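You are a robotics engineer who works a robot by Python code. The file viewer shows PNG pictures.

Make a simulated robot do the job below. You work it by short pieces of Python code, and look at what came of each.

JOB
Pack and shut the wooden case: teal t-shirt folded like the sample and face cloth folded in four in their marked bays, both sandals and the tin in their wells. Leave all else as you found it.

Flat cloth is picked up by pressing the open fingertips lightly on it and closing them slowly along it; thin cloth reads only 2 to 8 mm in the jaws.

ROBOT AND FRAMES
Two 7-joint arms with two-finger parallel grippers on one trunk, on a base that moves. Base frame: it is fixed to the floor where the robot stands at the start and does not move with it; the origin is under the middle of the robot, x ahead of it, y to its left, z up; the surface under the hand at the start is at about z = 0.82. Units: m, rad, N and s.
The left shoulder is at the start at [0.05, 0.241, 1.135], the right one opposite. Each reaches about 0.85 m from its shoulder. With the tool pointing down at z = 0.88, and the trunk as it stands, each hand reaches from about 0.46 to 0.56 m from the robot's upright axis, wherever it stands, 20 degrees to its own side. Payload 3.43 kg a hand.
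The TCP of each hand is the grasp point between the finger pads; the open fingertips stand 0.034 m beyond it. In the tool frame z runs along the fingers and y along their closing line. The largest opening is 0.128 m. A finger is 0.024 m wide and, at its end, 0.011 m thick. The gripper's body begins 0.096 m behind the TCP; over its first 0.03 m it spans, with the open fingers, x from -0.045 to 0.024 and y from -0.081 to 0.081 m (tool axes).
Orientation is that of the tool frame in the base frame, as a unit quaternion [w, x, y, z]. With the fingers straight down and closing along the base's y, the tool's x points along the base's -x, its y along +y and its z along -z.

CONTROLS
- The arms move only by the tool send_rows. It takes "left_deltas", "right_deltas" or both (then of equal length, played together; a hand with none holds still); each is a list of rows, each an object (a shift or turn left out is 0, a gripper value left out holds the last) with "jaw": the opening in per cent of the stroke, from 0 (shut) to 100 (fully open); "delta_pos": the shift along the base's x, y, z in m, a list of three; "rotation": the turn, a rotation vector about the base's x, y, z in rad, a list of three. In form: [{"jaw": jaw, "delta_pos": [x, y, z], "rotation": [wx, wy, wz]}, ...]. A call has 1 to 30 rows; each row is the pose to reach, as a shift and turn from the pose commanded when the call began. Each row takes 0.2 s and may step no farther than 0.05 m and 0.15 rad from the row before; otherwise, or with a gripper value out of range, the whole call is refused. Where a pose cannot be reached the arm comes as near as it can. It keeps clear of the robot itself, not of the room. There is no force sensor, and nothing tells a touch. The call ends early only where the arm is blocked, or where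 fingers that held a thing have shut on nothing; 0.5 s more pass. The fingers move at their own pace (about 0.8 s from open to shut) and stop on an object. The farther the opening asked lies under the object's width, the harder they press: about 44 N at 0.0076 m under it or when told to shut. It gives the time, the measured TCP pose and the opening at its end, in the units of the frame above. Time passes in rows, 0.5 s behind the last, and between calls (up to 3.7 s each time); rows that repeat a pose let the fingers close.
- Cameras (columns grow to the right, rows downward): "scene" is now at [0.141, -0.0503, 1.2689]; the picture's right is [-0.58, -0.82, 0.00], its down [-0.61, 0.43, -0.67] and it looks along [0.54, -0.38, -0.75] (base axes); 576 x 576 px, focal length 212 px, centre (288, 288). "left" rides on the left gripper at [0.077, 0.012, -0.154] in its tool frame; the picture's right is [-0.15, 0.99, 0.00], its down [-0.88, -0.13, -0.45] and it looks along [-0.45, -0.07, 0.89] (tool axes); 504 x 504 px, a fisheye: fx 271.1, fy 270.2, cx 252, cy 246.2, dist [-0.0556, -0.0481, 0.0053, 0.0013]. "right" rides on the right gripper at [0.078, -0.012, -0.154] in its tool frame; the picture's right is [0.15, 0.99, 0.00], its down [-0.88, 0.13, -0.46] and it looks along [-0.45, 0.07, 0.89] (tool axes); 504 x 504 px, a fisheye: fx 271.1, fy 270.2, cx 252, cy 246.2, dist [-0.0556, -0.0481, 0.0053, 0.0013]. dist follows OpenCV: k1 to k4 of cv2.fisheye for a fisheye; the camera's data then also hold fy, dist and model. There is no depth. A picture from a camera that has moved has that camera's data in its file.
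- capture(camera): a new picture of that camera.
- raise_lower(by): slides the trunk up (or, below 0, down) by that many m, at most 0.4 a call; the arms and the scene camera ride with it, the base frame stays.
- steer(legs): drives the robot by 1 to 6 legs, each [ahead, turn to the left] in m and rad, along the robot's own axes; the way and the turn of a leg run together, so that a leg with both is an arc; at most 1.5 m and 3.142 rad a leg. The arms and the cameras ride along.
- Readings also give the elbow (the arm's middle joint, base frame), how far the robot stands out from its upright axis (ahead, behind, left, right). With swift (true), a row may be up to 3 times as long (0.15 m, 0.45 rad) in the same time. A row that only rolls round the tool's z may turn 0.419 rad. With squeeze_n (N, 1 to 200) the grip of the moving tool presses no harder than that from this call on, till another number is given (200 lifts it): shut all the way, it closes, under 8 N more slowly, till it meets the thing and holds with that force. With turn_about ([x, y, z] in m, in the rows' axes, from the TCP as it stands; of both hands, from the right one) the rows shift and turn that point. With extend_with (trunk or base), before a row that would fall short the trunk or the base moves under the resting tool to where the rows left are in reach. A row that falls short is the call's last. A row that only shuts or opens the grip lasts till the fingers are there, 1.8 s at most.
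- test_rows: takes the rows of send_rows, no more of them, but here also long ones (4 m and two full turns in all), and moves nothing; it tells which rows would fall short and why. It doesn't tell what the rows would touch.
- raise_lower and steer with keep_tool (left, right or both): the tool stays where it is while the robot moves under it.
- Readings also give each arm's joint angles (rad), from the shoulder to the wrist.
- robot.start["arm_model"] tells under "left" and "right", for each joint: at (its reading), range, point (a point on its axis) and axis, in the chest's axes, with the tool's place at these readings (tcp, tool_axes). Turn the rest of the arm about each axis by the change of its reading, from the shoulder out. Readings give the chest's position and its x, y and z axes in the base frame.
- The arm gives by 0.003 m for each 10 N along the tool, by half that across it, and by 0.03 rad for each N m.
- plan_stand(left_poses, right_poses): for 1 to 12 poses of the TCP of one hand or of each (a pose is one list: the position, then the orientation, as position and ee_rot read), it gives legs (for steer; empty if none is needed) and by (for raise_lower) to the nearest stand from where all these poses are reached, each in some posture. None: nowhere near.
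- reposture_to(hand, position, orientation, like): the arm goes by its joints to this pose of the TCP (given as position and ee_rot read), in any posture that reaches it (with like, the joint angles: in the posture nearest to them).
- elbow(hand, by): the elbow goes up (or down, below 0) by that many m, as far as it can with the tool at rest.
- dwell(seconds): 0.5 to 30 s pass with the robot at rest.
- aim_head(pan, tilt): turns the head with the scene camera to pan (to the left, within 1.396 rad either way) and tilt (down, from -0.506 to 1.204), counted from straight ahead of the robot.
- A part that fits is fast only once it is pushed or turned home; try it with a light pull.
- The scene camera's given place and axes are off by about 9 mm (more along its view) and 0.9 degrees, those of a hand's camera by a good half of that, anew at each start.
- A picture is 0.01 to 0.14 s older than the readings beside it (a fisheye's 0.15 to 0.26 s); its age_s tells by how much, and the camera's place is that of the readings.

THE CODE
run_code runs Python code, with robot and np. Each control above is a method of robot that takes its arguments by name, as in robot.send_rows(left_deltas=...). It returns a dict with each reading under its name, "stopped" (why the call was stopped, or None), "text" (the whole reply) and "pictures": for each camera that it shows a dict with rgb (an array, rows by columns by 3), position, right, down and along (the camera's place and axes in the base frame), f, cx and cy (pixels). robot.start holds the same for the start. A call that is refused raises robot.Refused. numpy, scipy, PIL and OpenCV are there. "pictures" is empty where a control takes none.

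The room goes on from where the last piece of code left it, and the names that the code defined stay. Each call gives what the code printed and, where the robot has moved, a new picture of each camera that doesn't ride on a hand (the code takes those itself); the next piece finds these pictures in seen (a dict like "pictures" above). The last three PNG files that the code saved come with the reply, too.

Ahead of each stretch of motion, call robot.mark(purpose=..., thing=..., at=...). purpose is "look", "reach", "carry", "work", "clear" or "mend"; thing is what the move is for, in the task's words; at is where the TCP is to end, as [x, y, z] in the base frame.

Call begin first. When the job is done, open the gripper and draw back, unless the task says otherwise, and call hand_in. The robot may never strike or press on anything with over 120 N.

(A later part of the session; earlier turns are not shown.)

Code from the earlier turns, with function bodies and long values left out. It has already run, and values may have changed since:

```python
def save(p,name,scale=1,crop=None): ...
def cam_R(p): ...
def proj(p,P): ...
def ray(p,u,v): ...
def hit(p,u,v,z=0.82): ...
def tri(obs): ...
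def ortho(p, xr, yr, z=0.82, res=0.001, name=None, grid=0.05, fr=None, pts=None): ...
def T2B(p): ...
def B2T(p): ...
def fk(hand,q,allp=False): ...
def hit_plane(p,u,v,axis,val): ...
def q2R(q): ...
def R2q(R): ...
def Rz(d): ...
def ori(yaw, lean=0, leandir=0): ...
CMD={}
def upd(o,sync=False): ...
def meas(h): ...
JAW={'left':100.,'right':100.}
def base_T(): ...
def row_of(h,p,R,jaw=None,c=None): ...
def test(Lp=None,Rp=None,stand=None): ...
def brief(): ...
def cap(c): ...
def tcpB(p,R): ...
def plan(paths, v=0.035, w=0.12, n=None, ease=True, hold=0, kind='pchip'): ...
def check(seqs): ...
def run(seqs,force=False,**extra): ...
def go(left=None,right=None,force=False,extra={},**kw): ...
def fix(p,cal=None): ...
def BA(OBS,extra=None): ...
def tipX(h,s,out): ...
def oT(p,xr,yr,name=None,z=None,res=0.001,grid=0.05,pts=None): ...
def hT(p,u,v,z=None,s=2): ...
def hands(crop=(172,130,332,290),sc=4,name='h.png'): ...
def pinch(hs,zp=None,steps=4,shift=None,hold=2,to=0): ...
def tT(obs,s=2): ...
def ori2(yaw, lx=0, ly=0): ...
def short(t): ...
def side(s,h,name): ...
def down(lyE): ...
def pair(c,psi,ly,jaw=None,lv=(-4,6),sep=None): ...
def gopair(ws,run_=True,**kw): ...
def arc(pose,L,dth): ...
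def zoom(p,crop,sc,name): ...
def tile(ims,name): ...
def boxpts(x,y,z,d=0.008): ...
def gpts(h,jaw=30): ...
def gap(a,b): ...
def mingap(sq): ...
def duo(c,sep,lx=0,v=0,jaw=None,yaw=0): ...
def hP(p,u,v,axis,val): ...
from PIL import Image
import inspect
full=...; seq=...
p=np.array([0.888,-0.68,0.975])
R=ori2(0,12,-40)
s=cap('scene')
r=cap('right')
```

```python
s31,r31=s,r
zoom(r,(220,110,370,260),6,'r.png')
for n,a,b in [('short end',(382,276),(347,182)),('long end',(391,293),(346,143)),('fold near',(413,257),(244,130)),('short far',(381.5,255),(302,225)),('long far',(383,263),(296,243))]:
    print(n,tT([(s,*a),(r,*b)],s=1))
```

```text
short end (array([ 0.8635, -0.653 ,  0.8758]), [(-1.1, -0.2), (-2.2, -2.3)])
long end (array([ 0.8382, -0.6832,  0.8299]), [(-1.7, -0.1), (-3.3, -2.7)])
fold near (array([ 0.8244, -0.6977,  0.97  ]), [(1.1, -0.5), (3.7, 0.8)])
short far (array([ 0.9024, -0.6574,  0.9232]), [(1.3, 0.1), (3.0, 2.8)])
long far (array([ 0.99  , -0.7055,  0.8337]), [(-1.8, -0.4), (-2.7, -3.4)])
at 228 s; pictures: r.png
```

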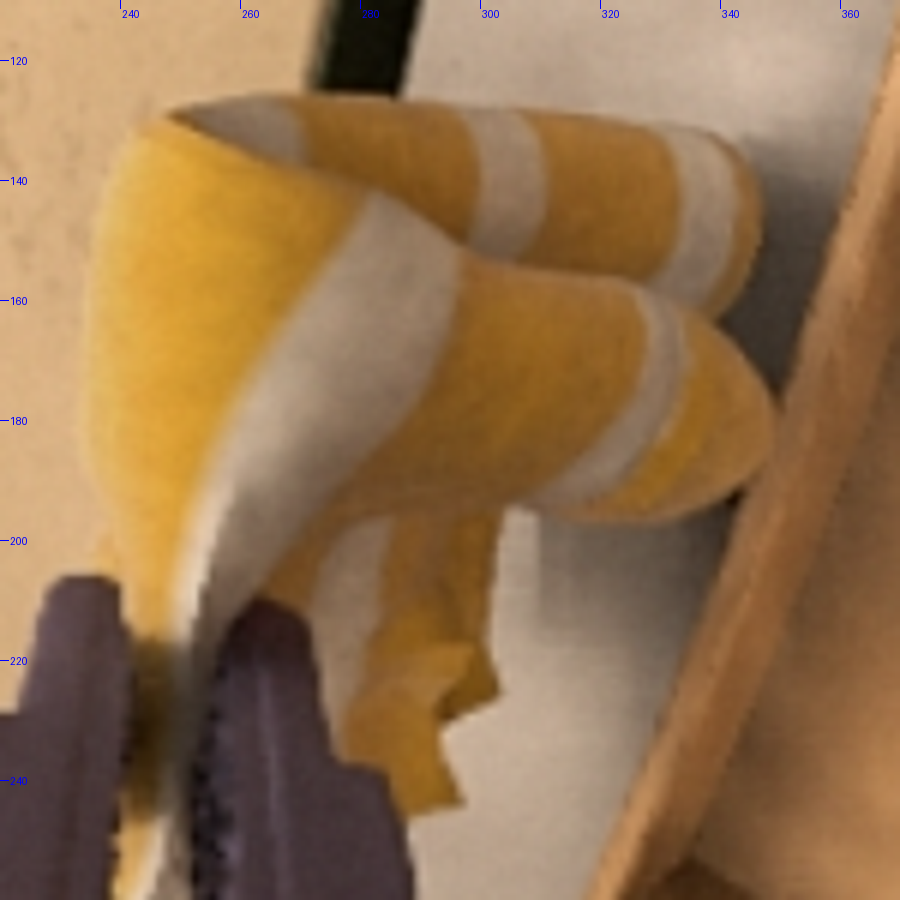

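```python
for z in (0.83,0.85,0.87,0.89): print(z,hT(r,296,243,z=z,s=1),hT(r,302,225,z=z,s=1))
P=[(0.886,-0.683,0.945),(0.886,-0.655,0.922),(0.887,-0.60,0.895),(0.888,-0.53,0.868),(0.888,-0.485,0.852)]
tl=(-40,-40,-32,-18,-12)
full=[(np.array(p),ori2(0,14,t),0) for p,t in zip(P,tl)]
robot.mark(purpose='mend',thing='face cloth',at=list(map(float,tcpB(full[-1][0],full[-1][1]))))
go(right=full,v=0.02,w=0.10); brief()
s=cap('scene'); r=cap('right'); l=cap('left')
zoom(s,(270,190,410,330),7,'s.png')
Image.fromarray(r['rgb']).resize((1008,1008),Image.LANCZOS).save('r.png')
```

```text
0.83 [ 0.9952 -0.7017  0.83  ] [ 0.9645 -0.7014  0.83  ]
0.85 [ 0.9795 -0.693   0.85  ] [ 0.951  -0.6927  0.85  ]
0.87 [ 0.9638 -0.6843  0.87  ] [ 0.9375 -0.684   0.87  ]
0.89 [ 0.948  -0.6755  0.89  ] [ 0.9239 -0.6753  0.89  ]
t 230.9 base [ 0.202 -0.386  0.333] chest z 1.1361 out [0.69, 0.28, 0.52, 0.3] stopped None
left tip [ 0.6038 -0.1863  0.9847] err [0.  0.2 0. ] dir [ 0.  0. -1.] w 0.09 q [1.881, 0.84, -1.55, 1.965, -1.281, 1.721, 0.016] elb [0.46 0.07 1.2 ]
right tip [ 0.8879 -0.4846  0.8523] err [-0.1  0.4  0.3] dir [ 0.24 -0.2  -0.95] w 0.009 q [1.566, -0.066, -1.728, 0.532, -1.745, 1.405, -2.531] elb [ 0.57 -0.58  1.13]
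at 231 s; pictures: scene, s.png, r.png
```

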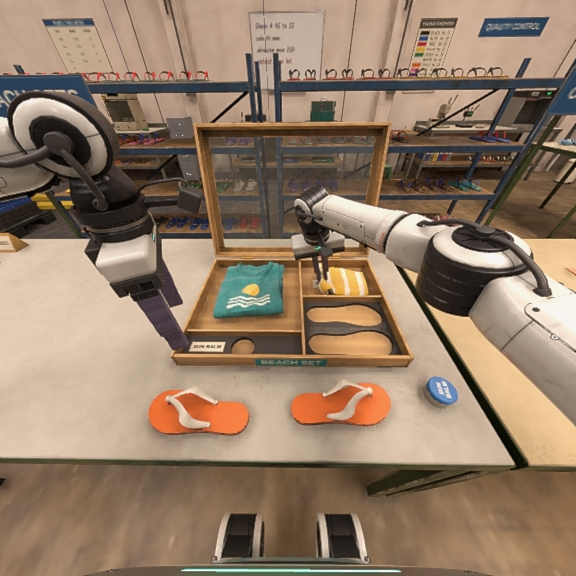

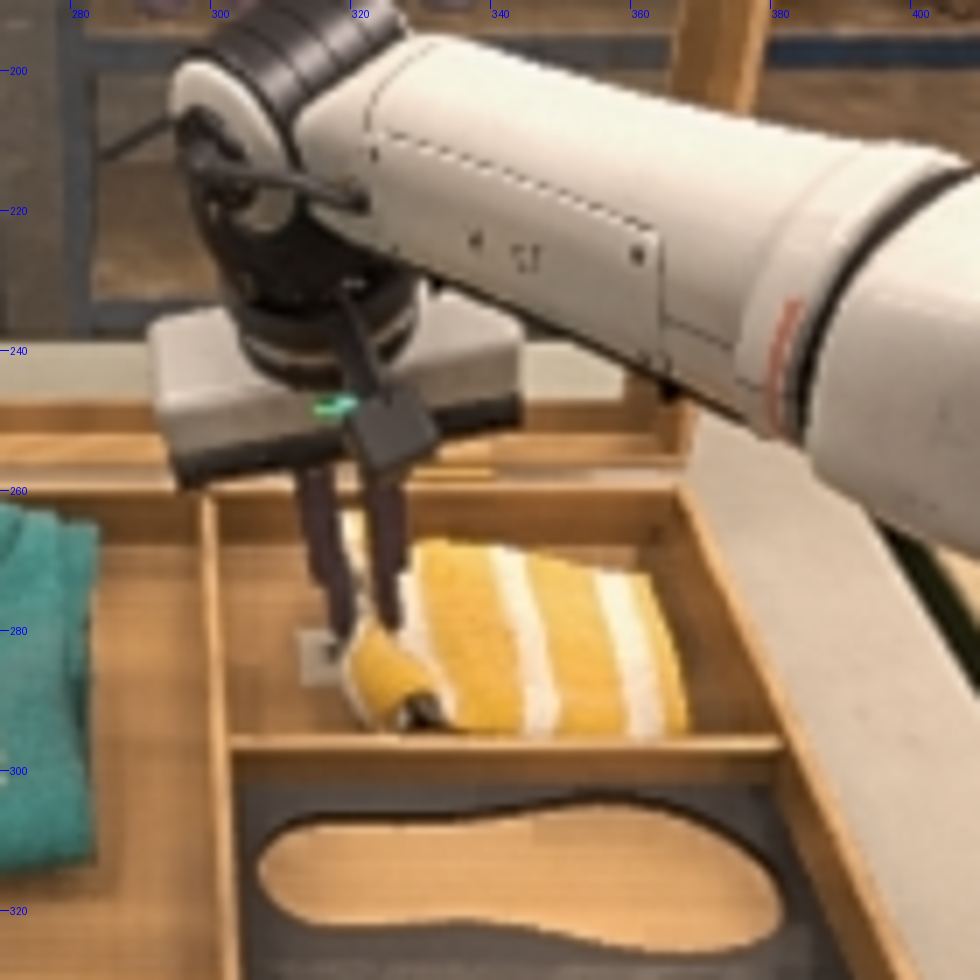

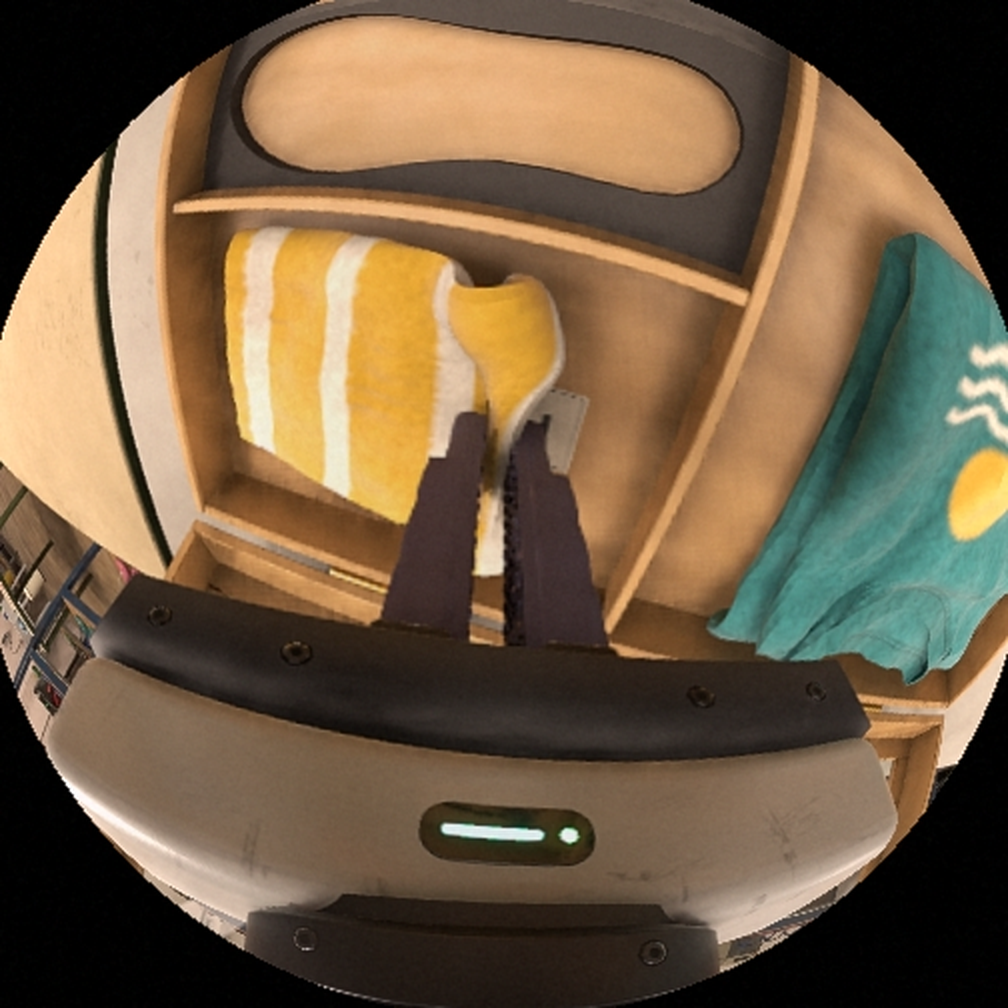

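```python
full=[(np.array([0.890,-0.474,0.846]),ori2(0,14,-12),0)]
robot.mark(purpose='mend',thing='face cloth',at=list(map(float,tcpB(np.array([0.89,-0.54,0.915]),ori2(0,14,-8)))))
seq=plan({'right':full},v=0.008,w=0.10,ease=False)['right']
seq+=[(np.array([0.890,-0.468,0.848]),ori2(0,14,-12),20),(np.array([0.890,-0.462,0.851]),ori2(0,14,-12),28),(np.array([0.890,-0.458,0.856]),ori2(0,14,-12),30),(np.array([0.890,-0.452,0.868]),ori2(0,14,-12),30),(np.array([0.890,-0.452,0.885]),ori2(0,14,-11),30),(np.array([0.890,-0.468,0.905]),ori2(0,14,-10),30),(np.array([0.890,-0.50,0.915]),ori2(0,14,-9),30),(np.array([0.890,-0.53,0.915]),ori2(0,14,-8),30),(np.array([0.890,-0.545,0.915]),ori2(0,14,-8),30)]
run({'right':seq}); brief()
s=cap('scene'); r=cap('right'); l=cap('left')
zoom(s,(280,230,400,320),8,'s.png')
Image.fromarray(r['rgb']).resize((1008,1008),Image.LANCZOS).save('r.png')
```

```text
t 233.9 base [ 0.202 -0.386  0.333] chest z 1.1344 out [0.7, 0.28, 0.52, 0.34] stopped None
left tip [ 0.6039 -0.1861  0.9846] err [ 0.1  0.5 -0.1] dir [ 0.  0. -1.] w 0.09 q [1.883, 0.84, -1.548, 1.962, -1.278, 1.724, 0.014] elb [0.46 0.07 1.2 ]
right tip [ 0.8898 -0.5446  0.915 ] err [-0.2  0.4  0. ] dir [ 0.24 -0.13 -0.96] w 0.039 q [1.649, 0.178, -1.593, 0.766, -1.759, 1.494, -2.562] elb [ 0.57 -0.66  1.16]
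at 234 s; pictures: scene, s.png, r.png
```

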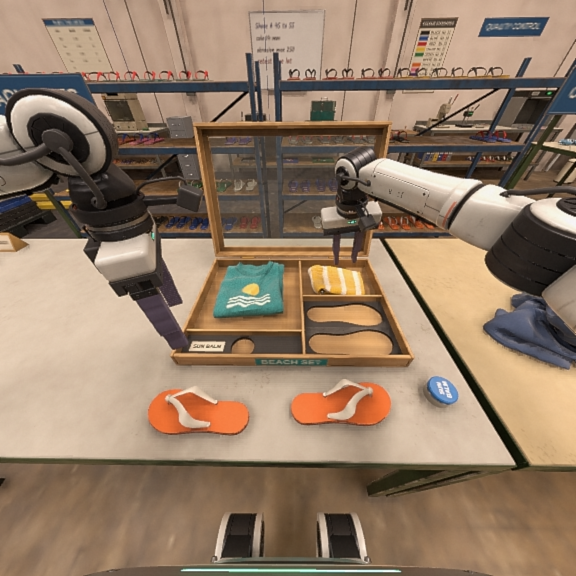

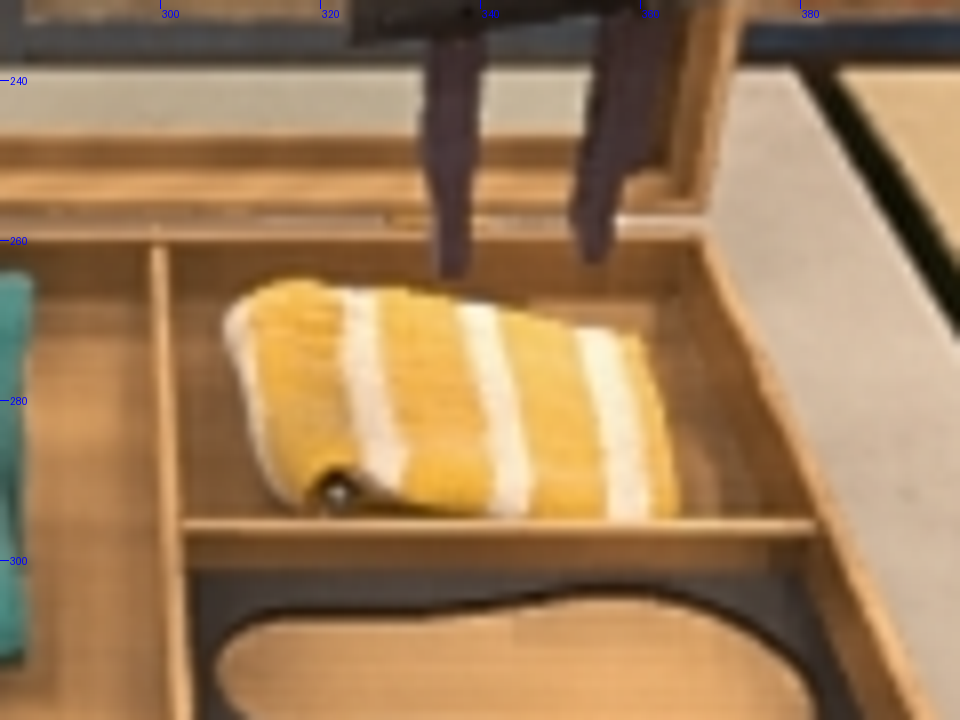

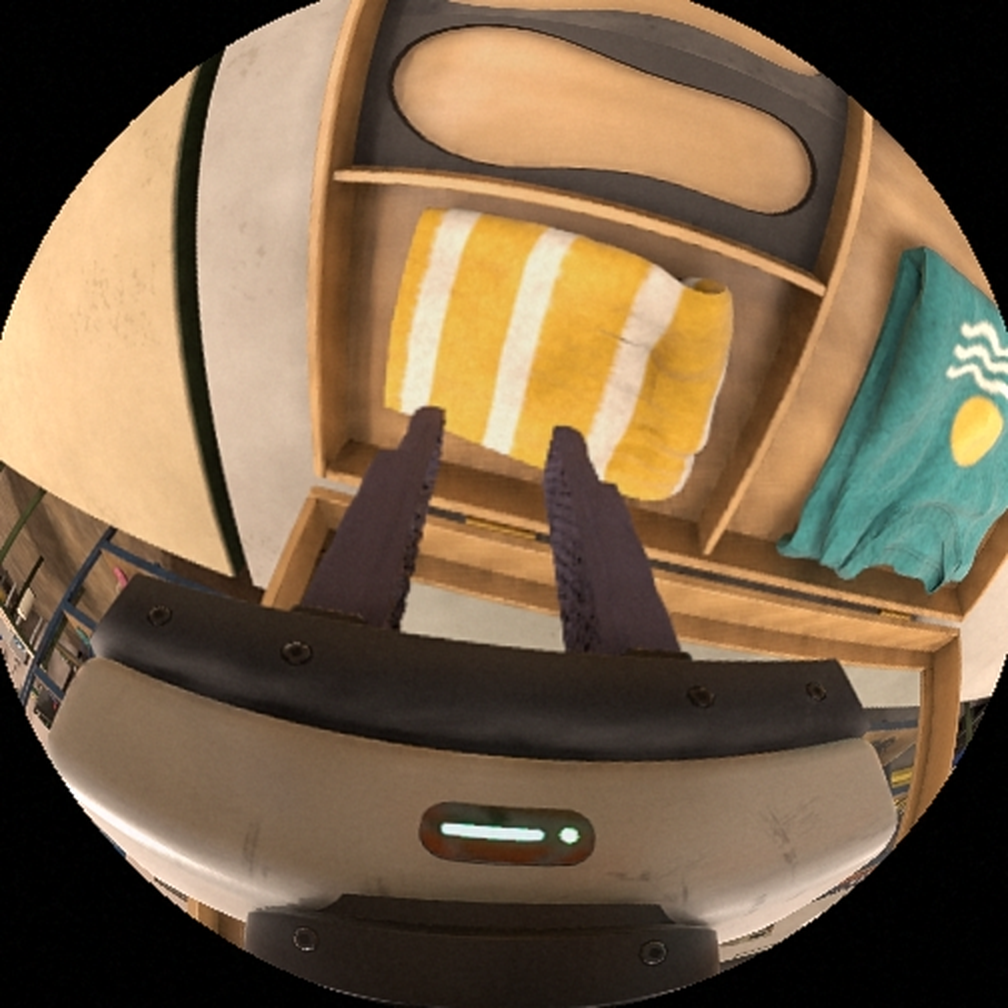

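```python
s32,r32,l32=s,r,l
oT(r,(0.78,1.0),(-0.67,-0.39),'a.png',z=0.84,res=0.0003,grid=0.02)
oT(s,(0.78,1.0),(-0.67,-0.39),'b.png',z=0.84,res=0.0003,grid=0.02)
zoom(r,(180,90,380,260),5,'r.png')
for n,a,b in [('end far corner',(359.5,271.5),(193,203)),('fold near (hole)',(322,291),(351,143)),('fold far',(310,267),(340,245)),('stripe1 far',(355,270.7),(208,206)),('stripe2 far',(339.5,267.7),(248,224))]:
    print(n,tT([(s,*a),(r,*b)],s=1))
```

```text
end far corner (array([ 0.941 , -0.6169,  0.8308]), [(-0.1, -0.0), (-0.2, -0.1)])
fold near (hole) (array([ 0.8282, -0.4759,  0.8467]), [(-0.3, -0.2), (-0.9, -0.9)])
fold far (array([ 0.9369, -0.4493,  0.8519]), [(0.2, 0.3), (0.5, 1.1)])
stripe1 far (array([ 0.9344, -0.5975,  0.8395]), [(-0.4, -0.1), (-1.1, -0.5)])
stripe2 far (array([ 0.9432, -0.5489,  0.8447]), [(0.3, 0.1), (0.7, 0.6)])
at 234 s; pictures: a.png, b.png, r.png
```

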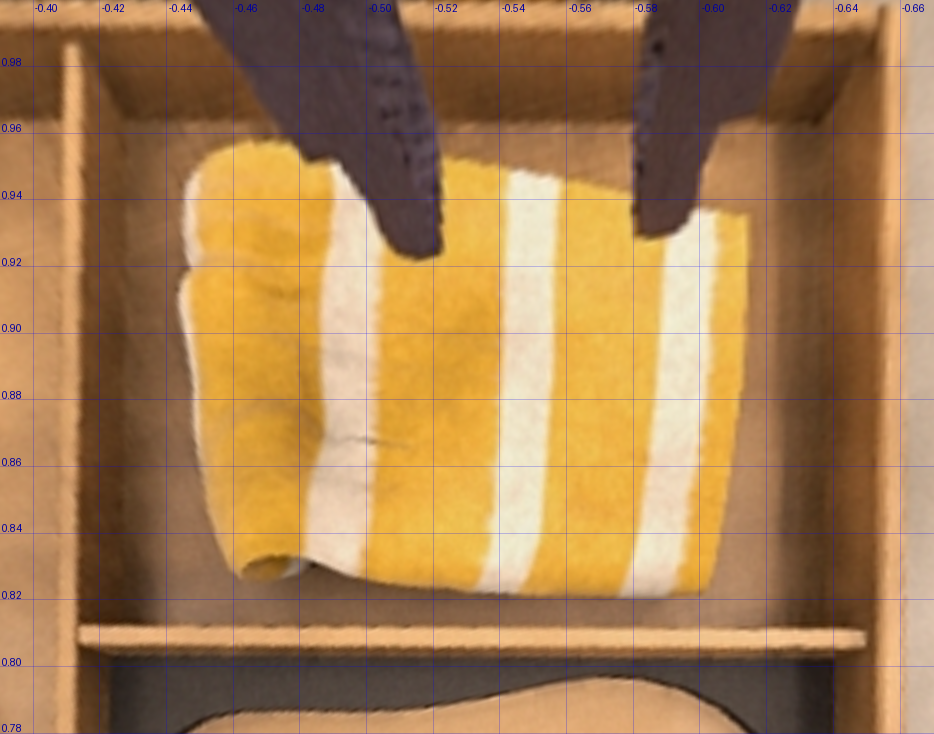

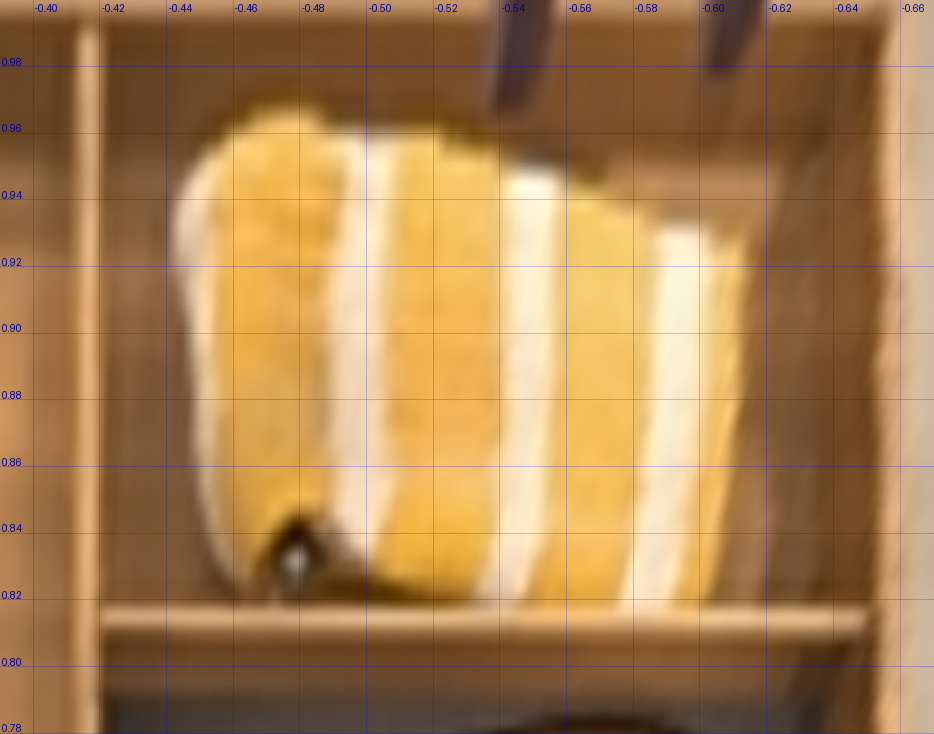

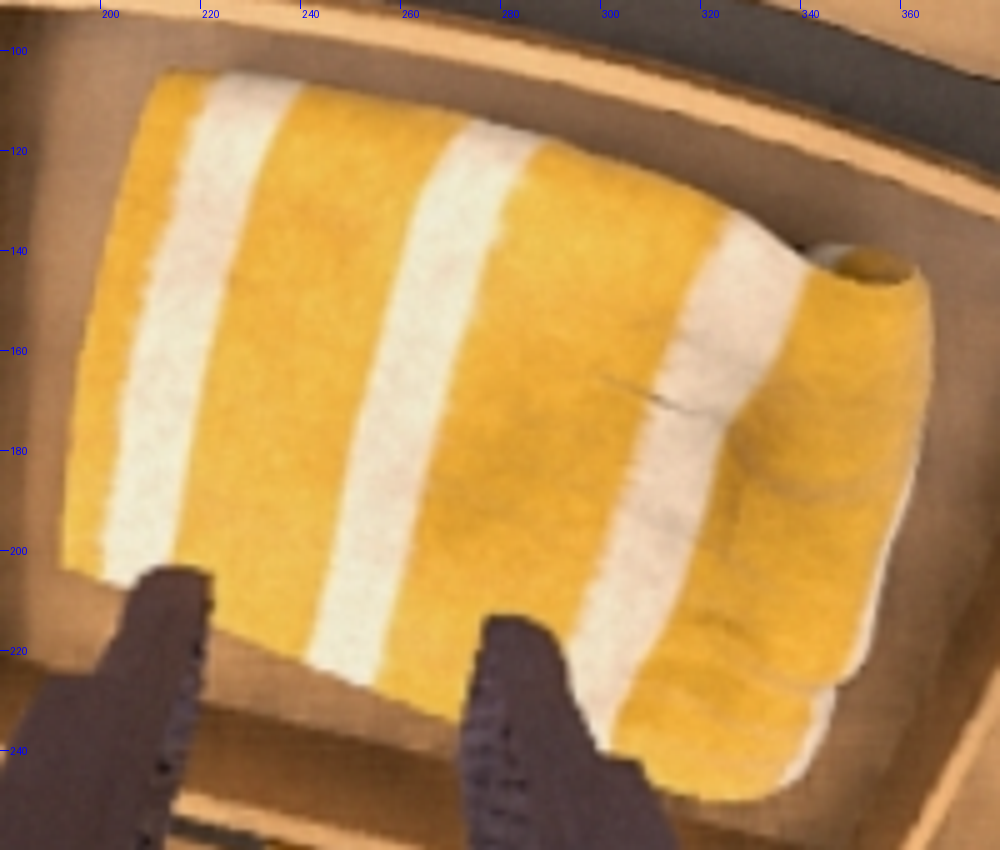

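```python
Rp=ori2(-5,14,-2)
pp=np.array([0.881,-0.6005,0.8315])
lift=[(np.array([0.884,-0.585,0.89]),ori2(-4,14,-2),0),(np.array([0.888,-0.54,0.98]),ori2(-2,17,-2),0),(np.array([0.888,-0.53,1.095]),ori2(0,21,-2),0)]
down=[(np.array([0.881,-0.595,0.87]),Rp,22),(np.array([0.881,-0.6005,0.842]),Rp,22)]
print(check(plan({'right':down+[(pp,Rp,22)]+lift},v=0.04)))
robot.mark(purpose='mend',thing='face cloth',at=list(map(float,tcpB(pp,Rp))))
go(right=down,v=0.022,w=0.1); brief()
r=cap('right'); s=cap('scene')
zoom(r,(170,110,350,290),5,'r.png'); zoom(s,(280,230,400,320),8,'s.png')
```

```text
every row is in reach
t 235.8 base [ 0.202 -0.386  0.333] chest z 1.1344 out [0.69, 0.28, 0.52, 0.41] stopped None
left tip [ 0.6038 -0.1863  0.9847] err [0.  0.2 0. ] dir [ 0.  0. -1.] w 0.09 q [1.883, 0.84, -1.548, 1.962, -1.278, 1.724, 0.014] elb [0.46 0.07 1.2 ]
right tip [ 0.881  -0.6     0.8416] err [ 0.   0.5 -0.4] dir [ 0.24 -0.03 -0.97] w 0.0271 q [1.517, 0.415, -1.576, 0.958, -1.754, 1.33, -2.487] elb [ 0.55 -0.73  1.12]
at 236 s; pictures: scene, r.png, s.png
```

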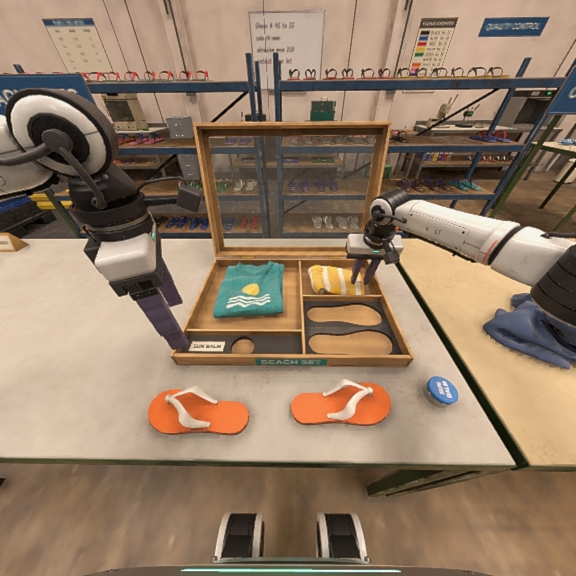

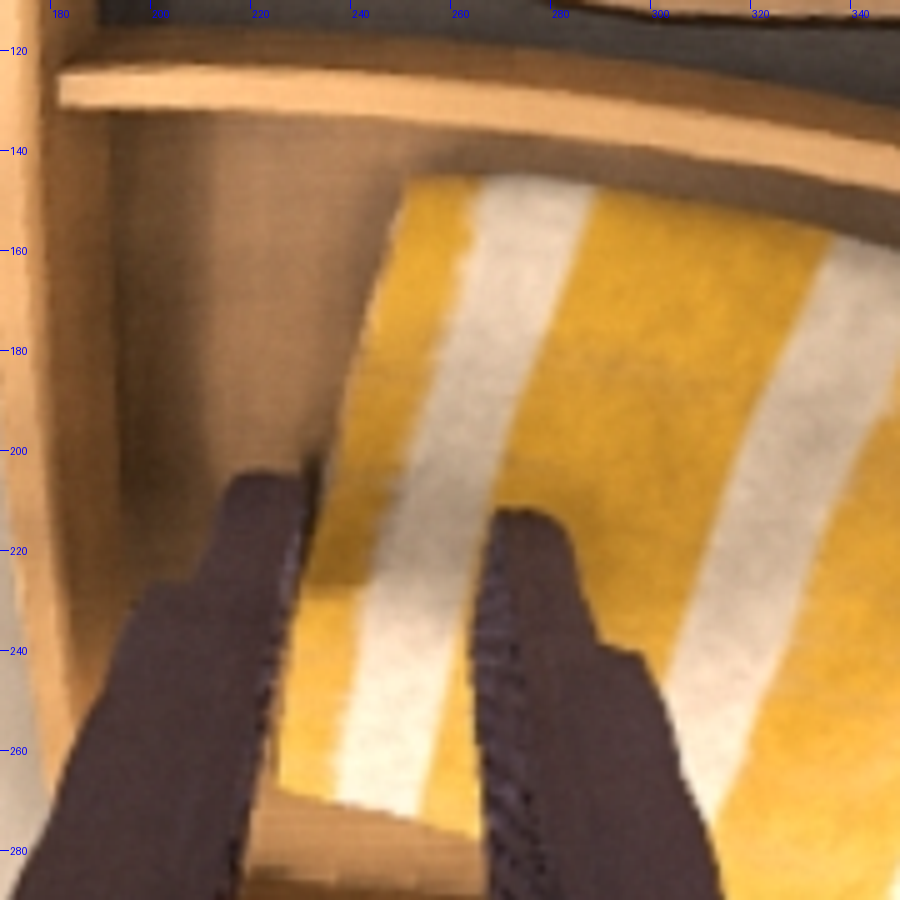

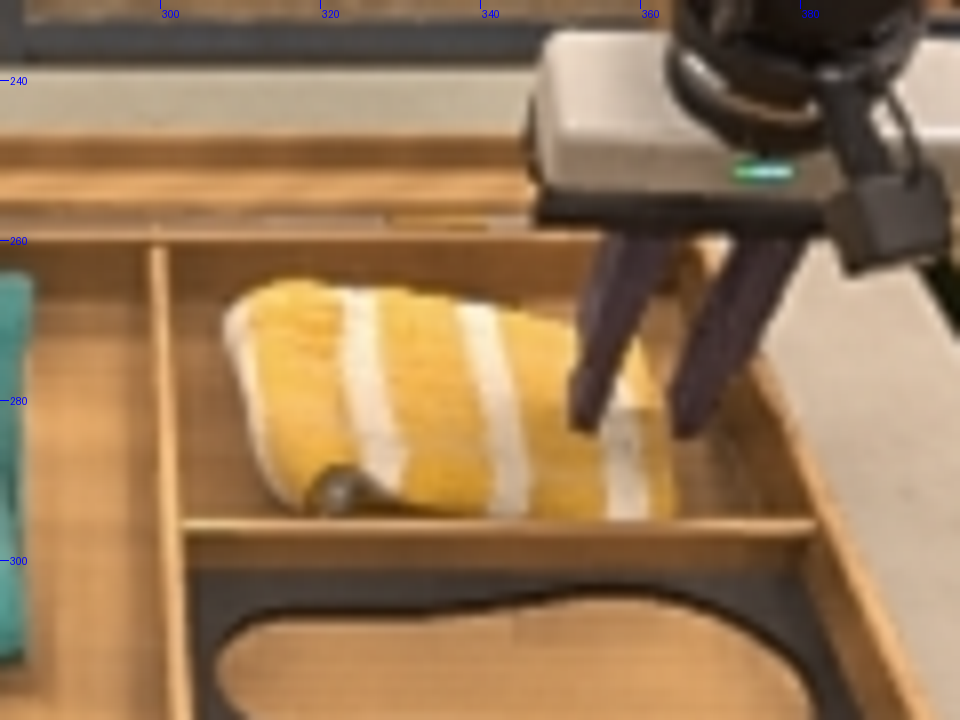

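```python
pp=np.array([0.881,-0.598,0.831])
seq=[(np.array([0.881,-0.599,0.836]),Rp,25),(pp,Rp,26),(pp,Rp,26)]+[(pp,Rp,j) for j in (21,16,11,6,0,0,0)]
run({'right':seq},force=True,squeeze_n=12); brief()
r=cap('right'); s=cap('scene')
zoom(r,(170,110,350,290),5,'r.png'); zoom(s,(280,230,400,320),8,'s.png')
```

```text
t 244.0 base [ 0.202 -0.386  0.333] chest z 1.1345 out [0.69, 0.28, 0.52, 0.41] stopped None
left tip [ 0.6034 -0.1862  0.9848] err [-0.4  0.4  0.1] dir [ 0.  0. -1.] w 0.09 q [1.883, 0.84, -1.548, 1.962, -1.278, 1.724, 0.014] elb [0.46 0.07 1.2 ]
right tip [ 0.8819 -0.5962  0.8342] err [0.9 1.8 3.2] dir [ 0.25 -0.03 -0.97] w 0.0102 q [1.504, 0.405, -1.58, 0.948, -1.761, 1.314, -2.48] elb [ 0.55 -0.73  1.12]
at 244 s; pictures: scene, r.png, s.png
```

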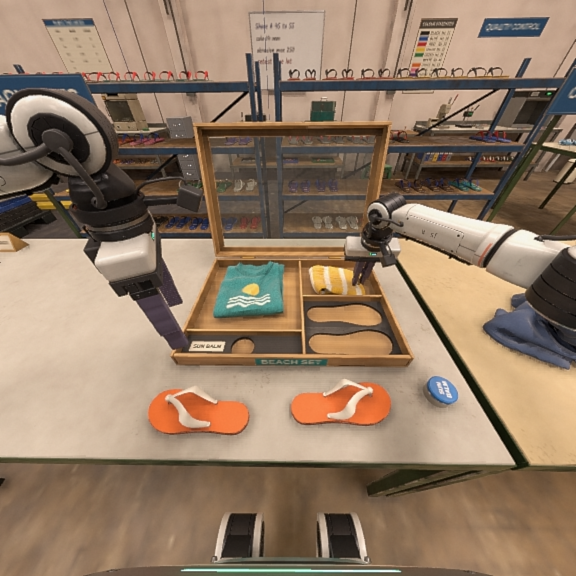

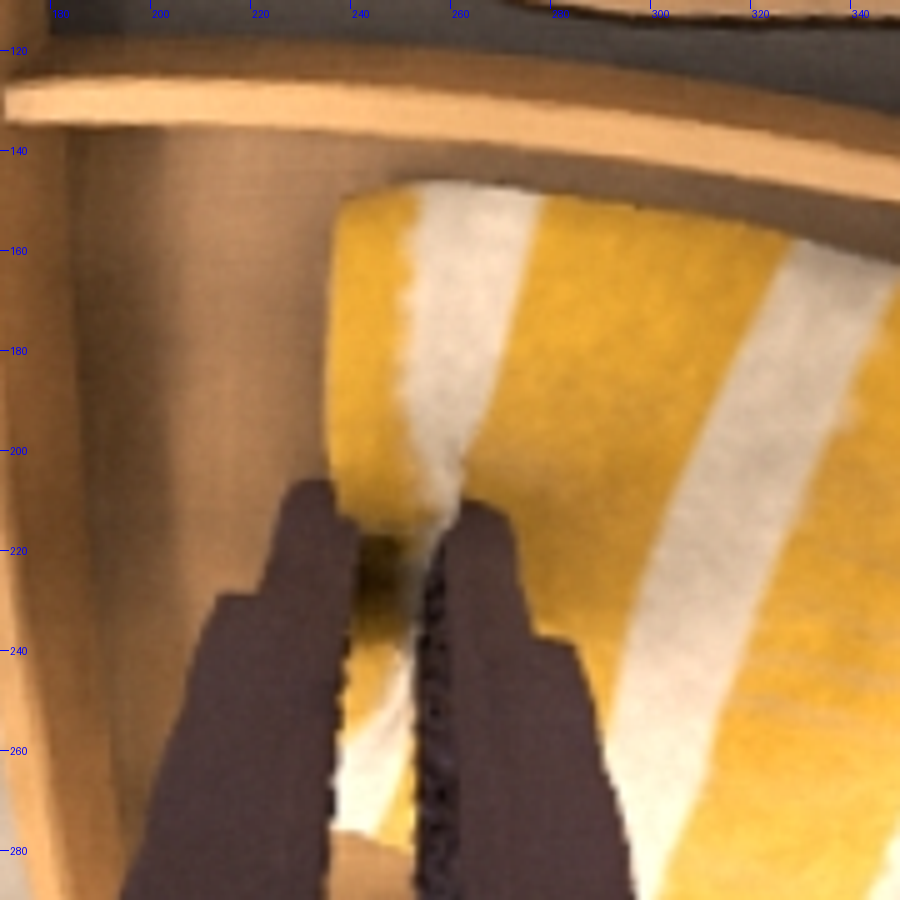

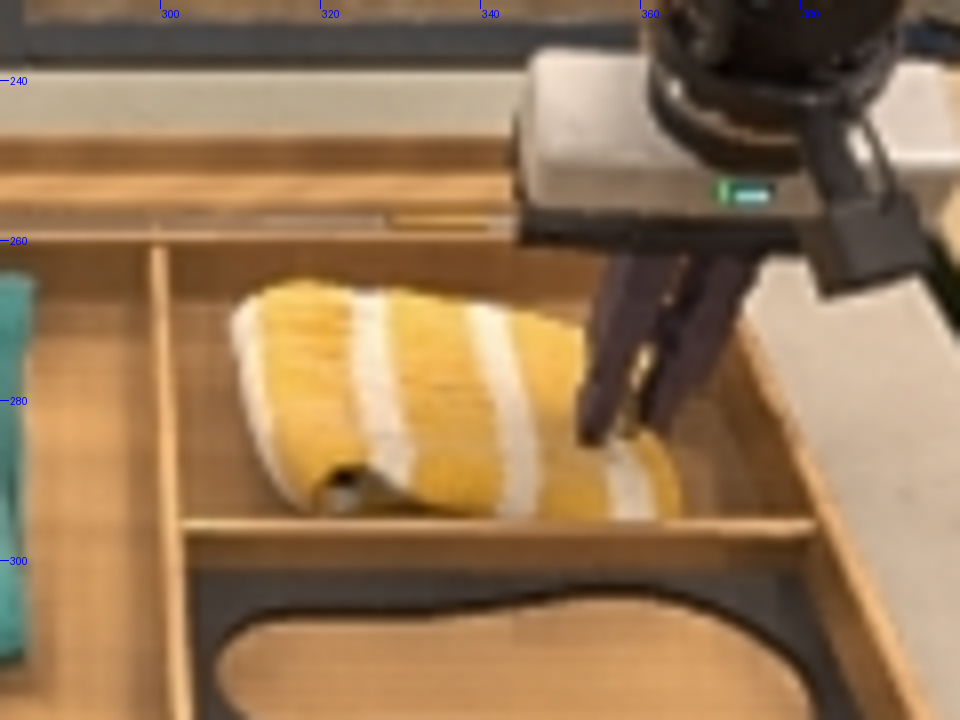

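```python
lift=[(np.array([0.884,-0.593,0.88]),ori2(-4,14,-2),0),(np.array([0.888,-0.565,0.98]),ori2(-2,17,-2),0),(np.array([0.888,-0.555,1.085]),ori2(0,21,-2),0)]
robot.mark(purpose='mend',thing='face cloth',at=list(map(float,tcpB(lift[-1][0],lift[-1][1]))))
go(right=lift,v=0.028,w=0.1); brief()
r=cap('right'); s=cap('scene'); l=cap('left')
zoom(r,(170,110,370,310),5,'r.png'); zoom(s,(280,170,420,320),6,'s.png')
```

```text
t 246.6 base [ 0.202 -0.386  0.333] chest z 1.1344 out [0.69, 0.28, 0.52, 0.37] stopped None
left tip [ 0.6038 -0.1864  0.9847] err [0.1 0.1 0. ] dir [ 0.  0. -1.] w 0.09 q [1.883, 0.84, -1.548, 1.962, -1.278, 1.724, 0.014] elb [0.46 0.07 1.2 ]
right tip [ 0.8877 -0.5546  1.0849] err [-0.3  0.4 -0.1] dir [ 0.36 -0.04 -0.93] w 0.01 q [1.899, 0.26, -1.484, 0.806, -1.684, 1.621, -2.606] elb [ 0.55 -0.69  1.23]
at 249 s; pictures: scene, r.png, s.png
```

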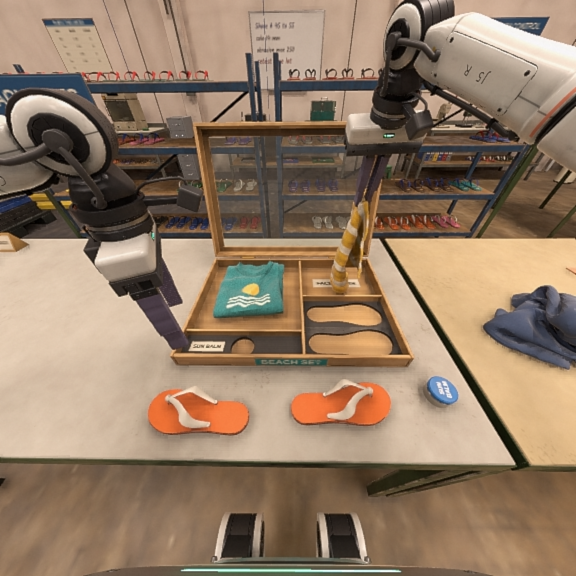

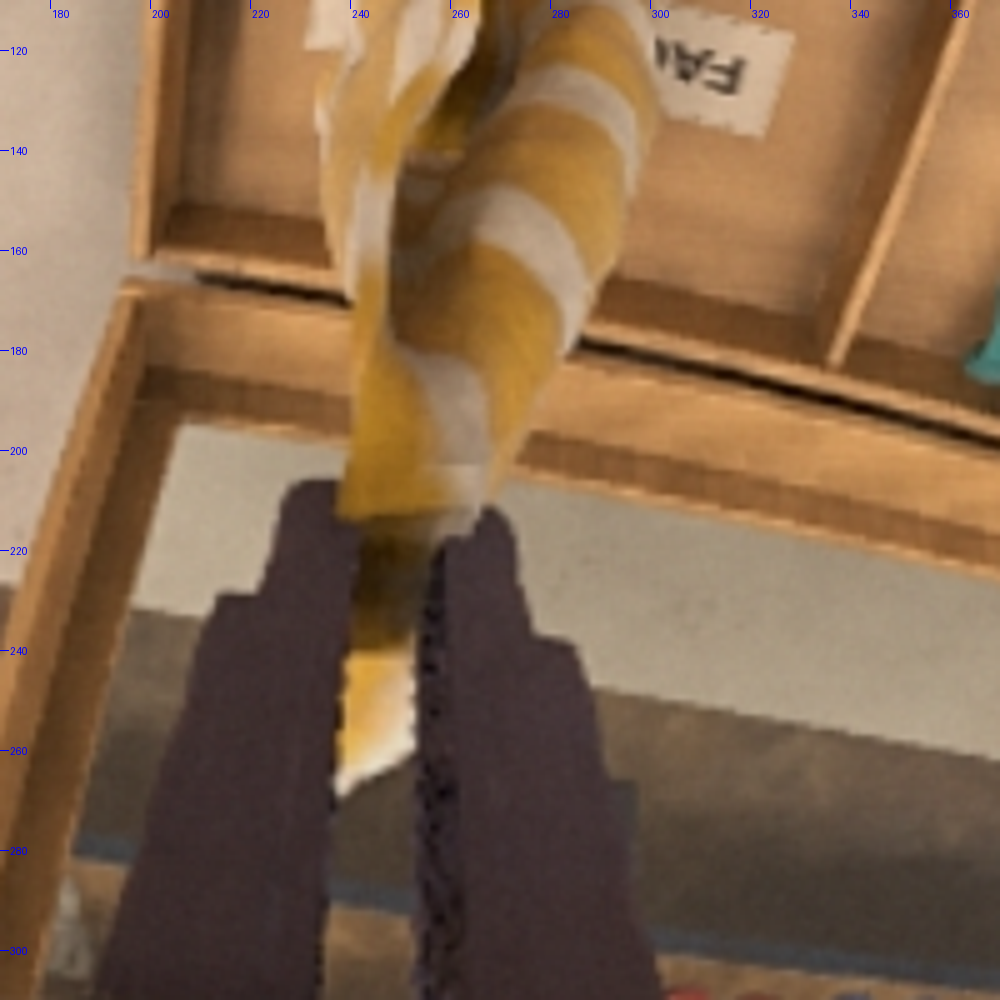

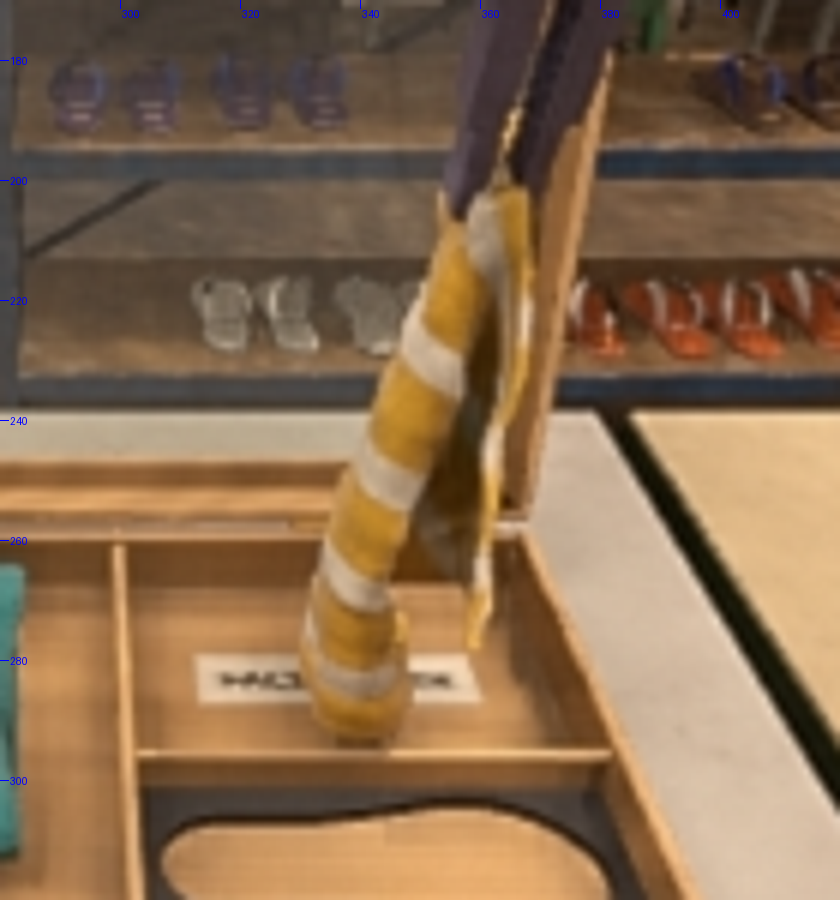

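```python
s33,r33,l33=s,r,l
zoom(r,(180,30,340,230),5,'r.png'); zoom(s,(320,190,385,300),10,'s.png')
Image.fromarray(l['rgb']).resize((1008,1008),Image.LANCZOS).save('l.png')
```

```text
at 249 s; pictures: r.png, s.png, l.png
```

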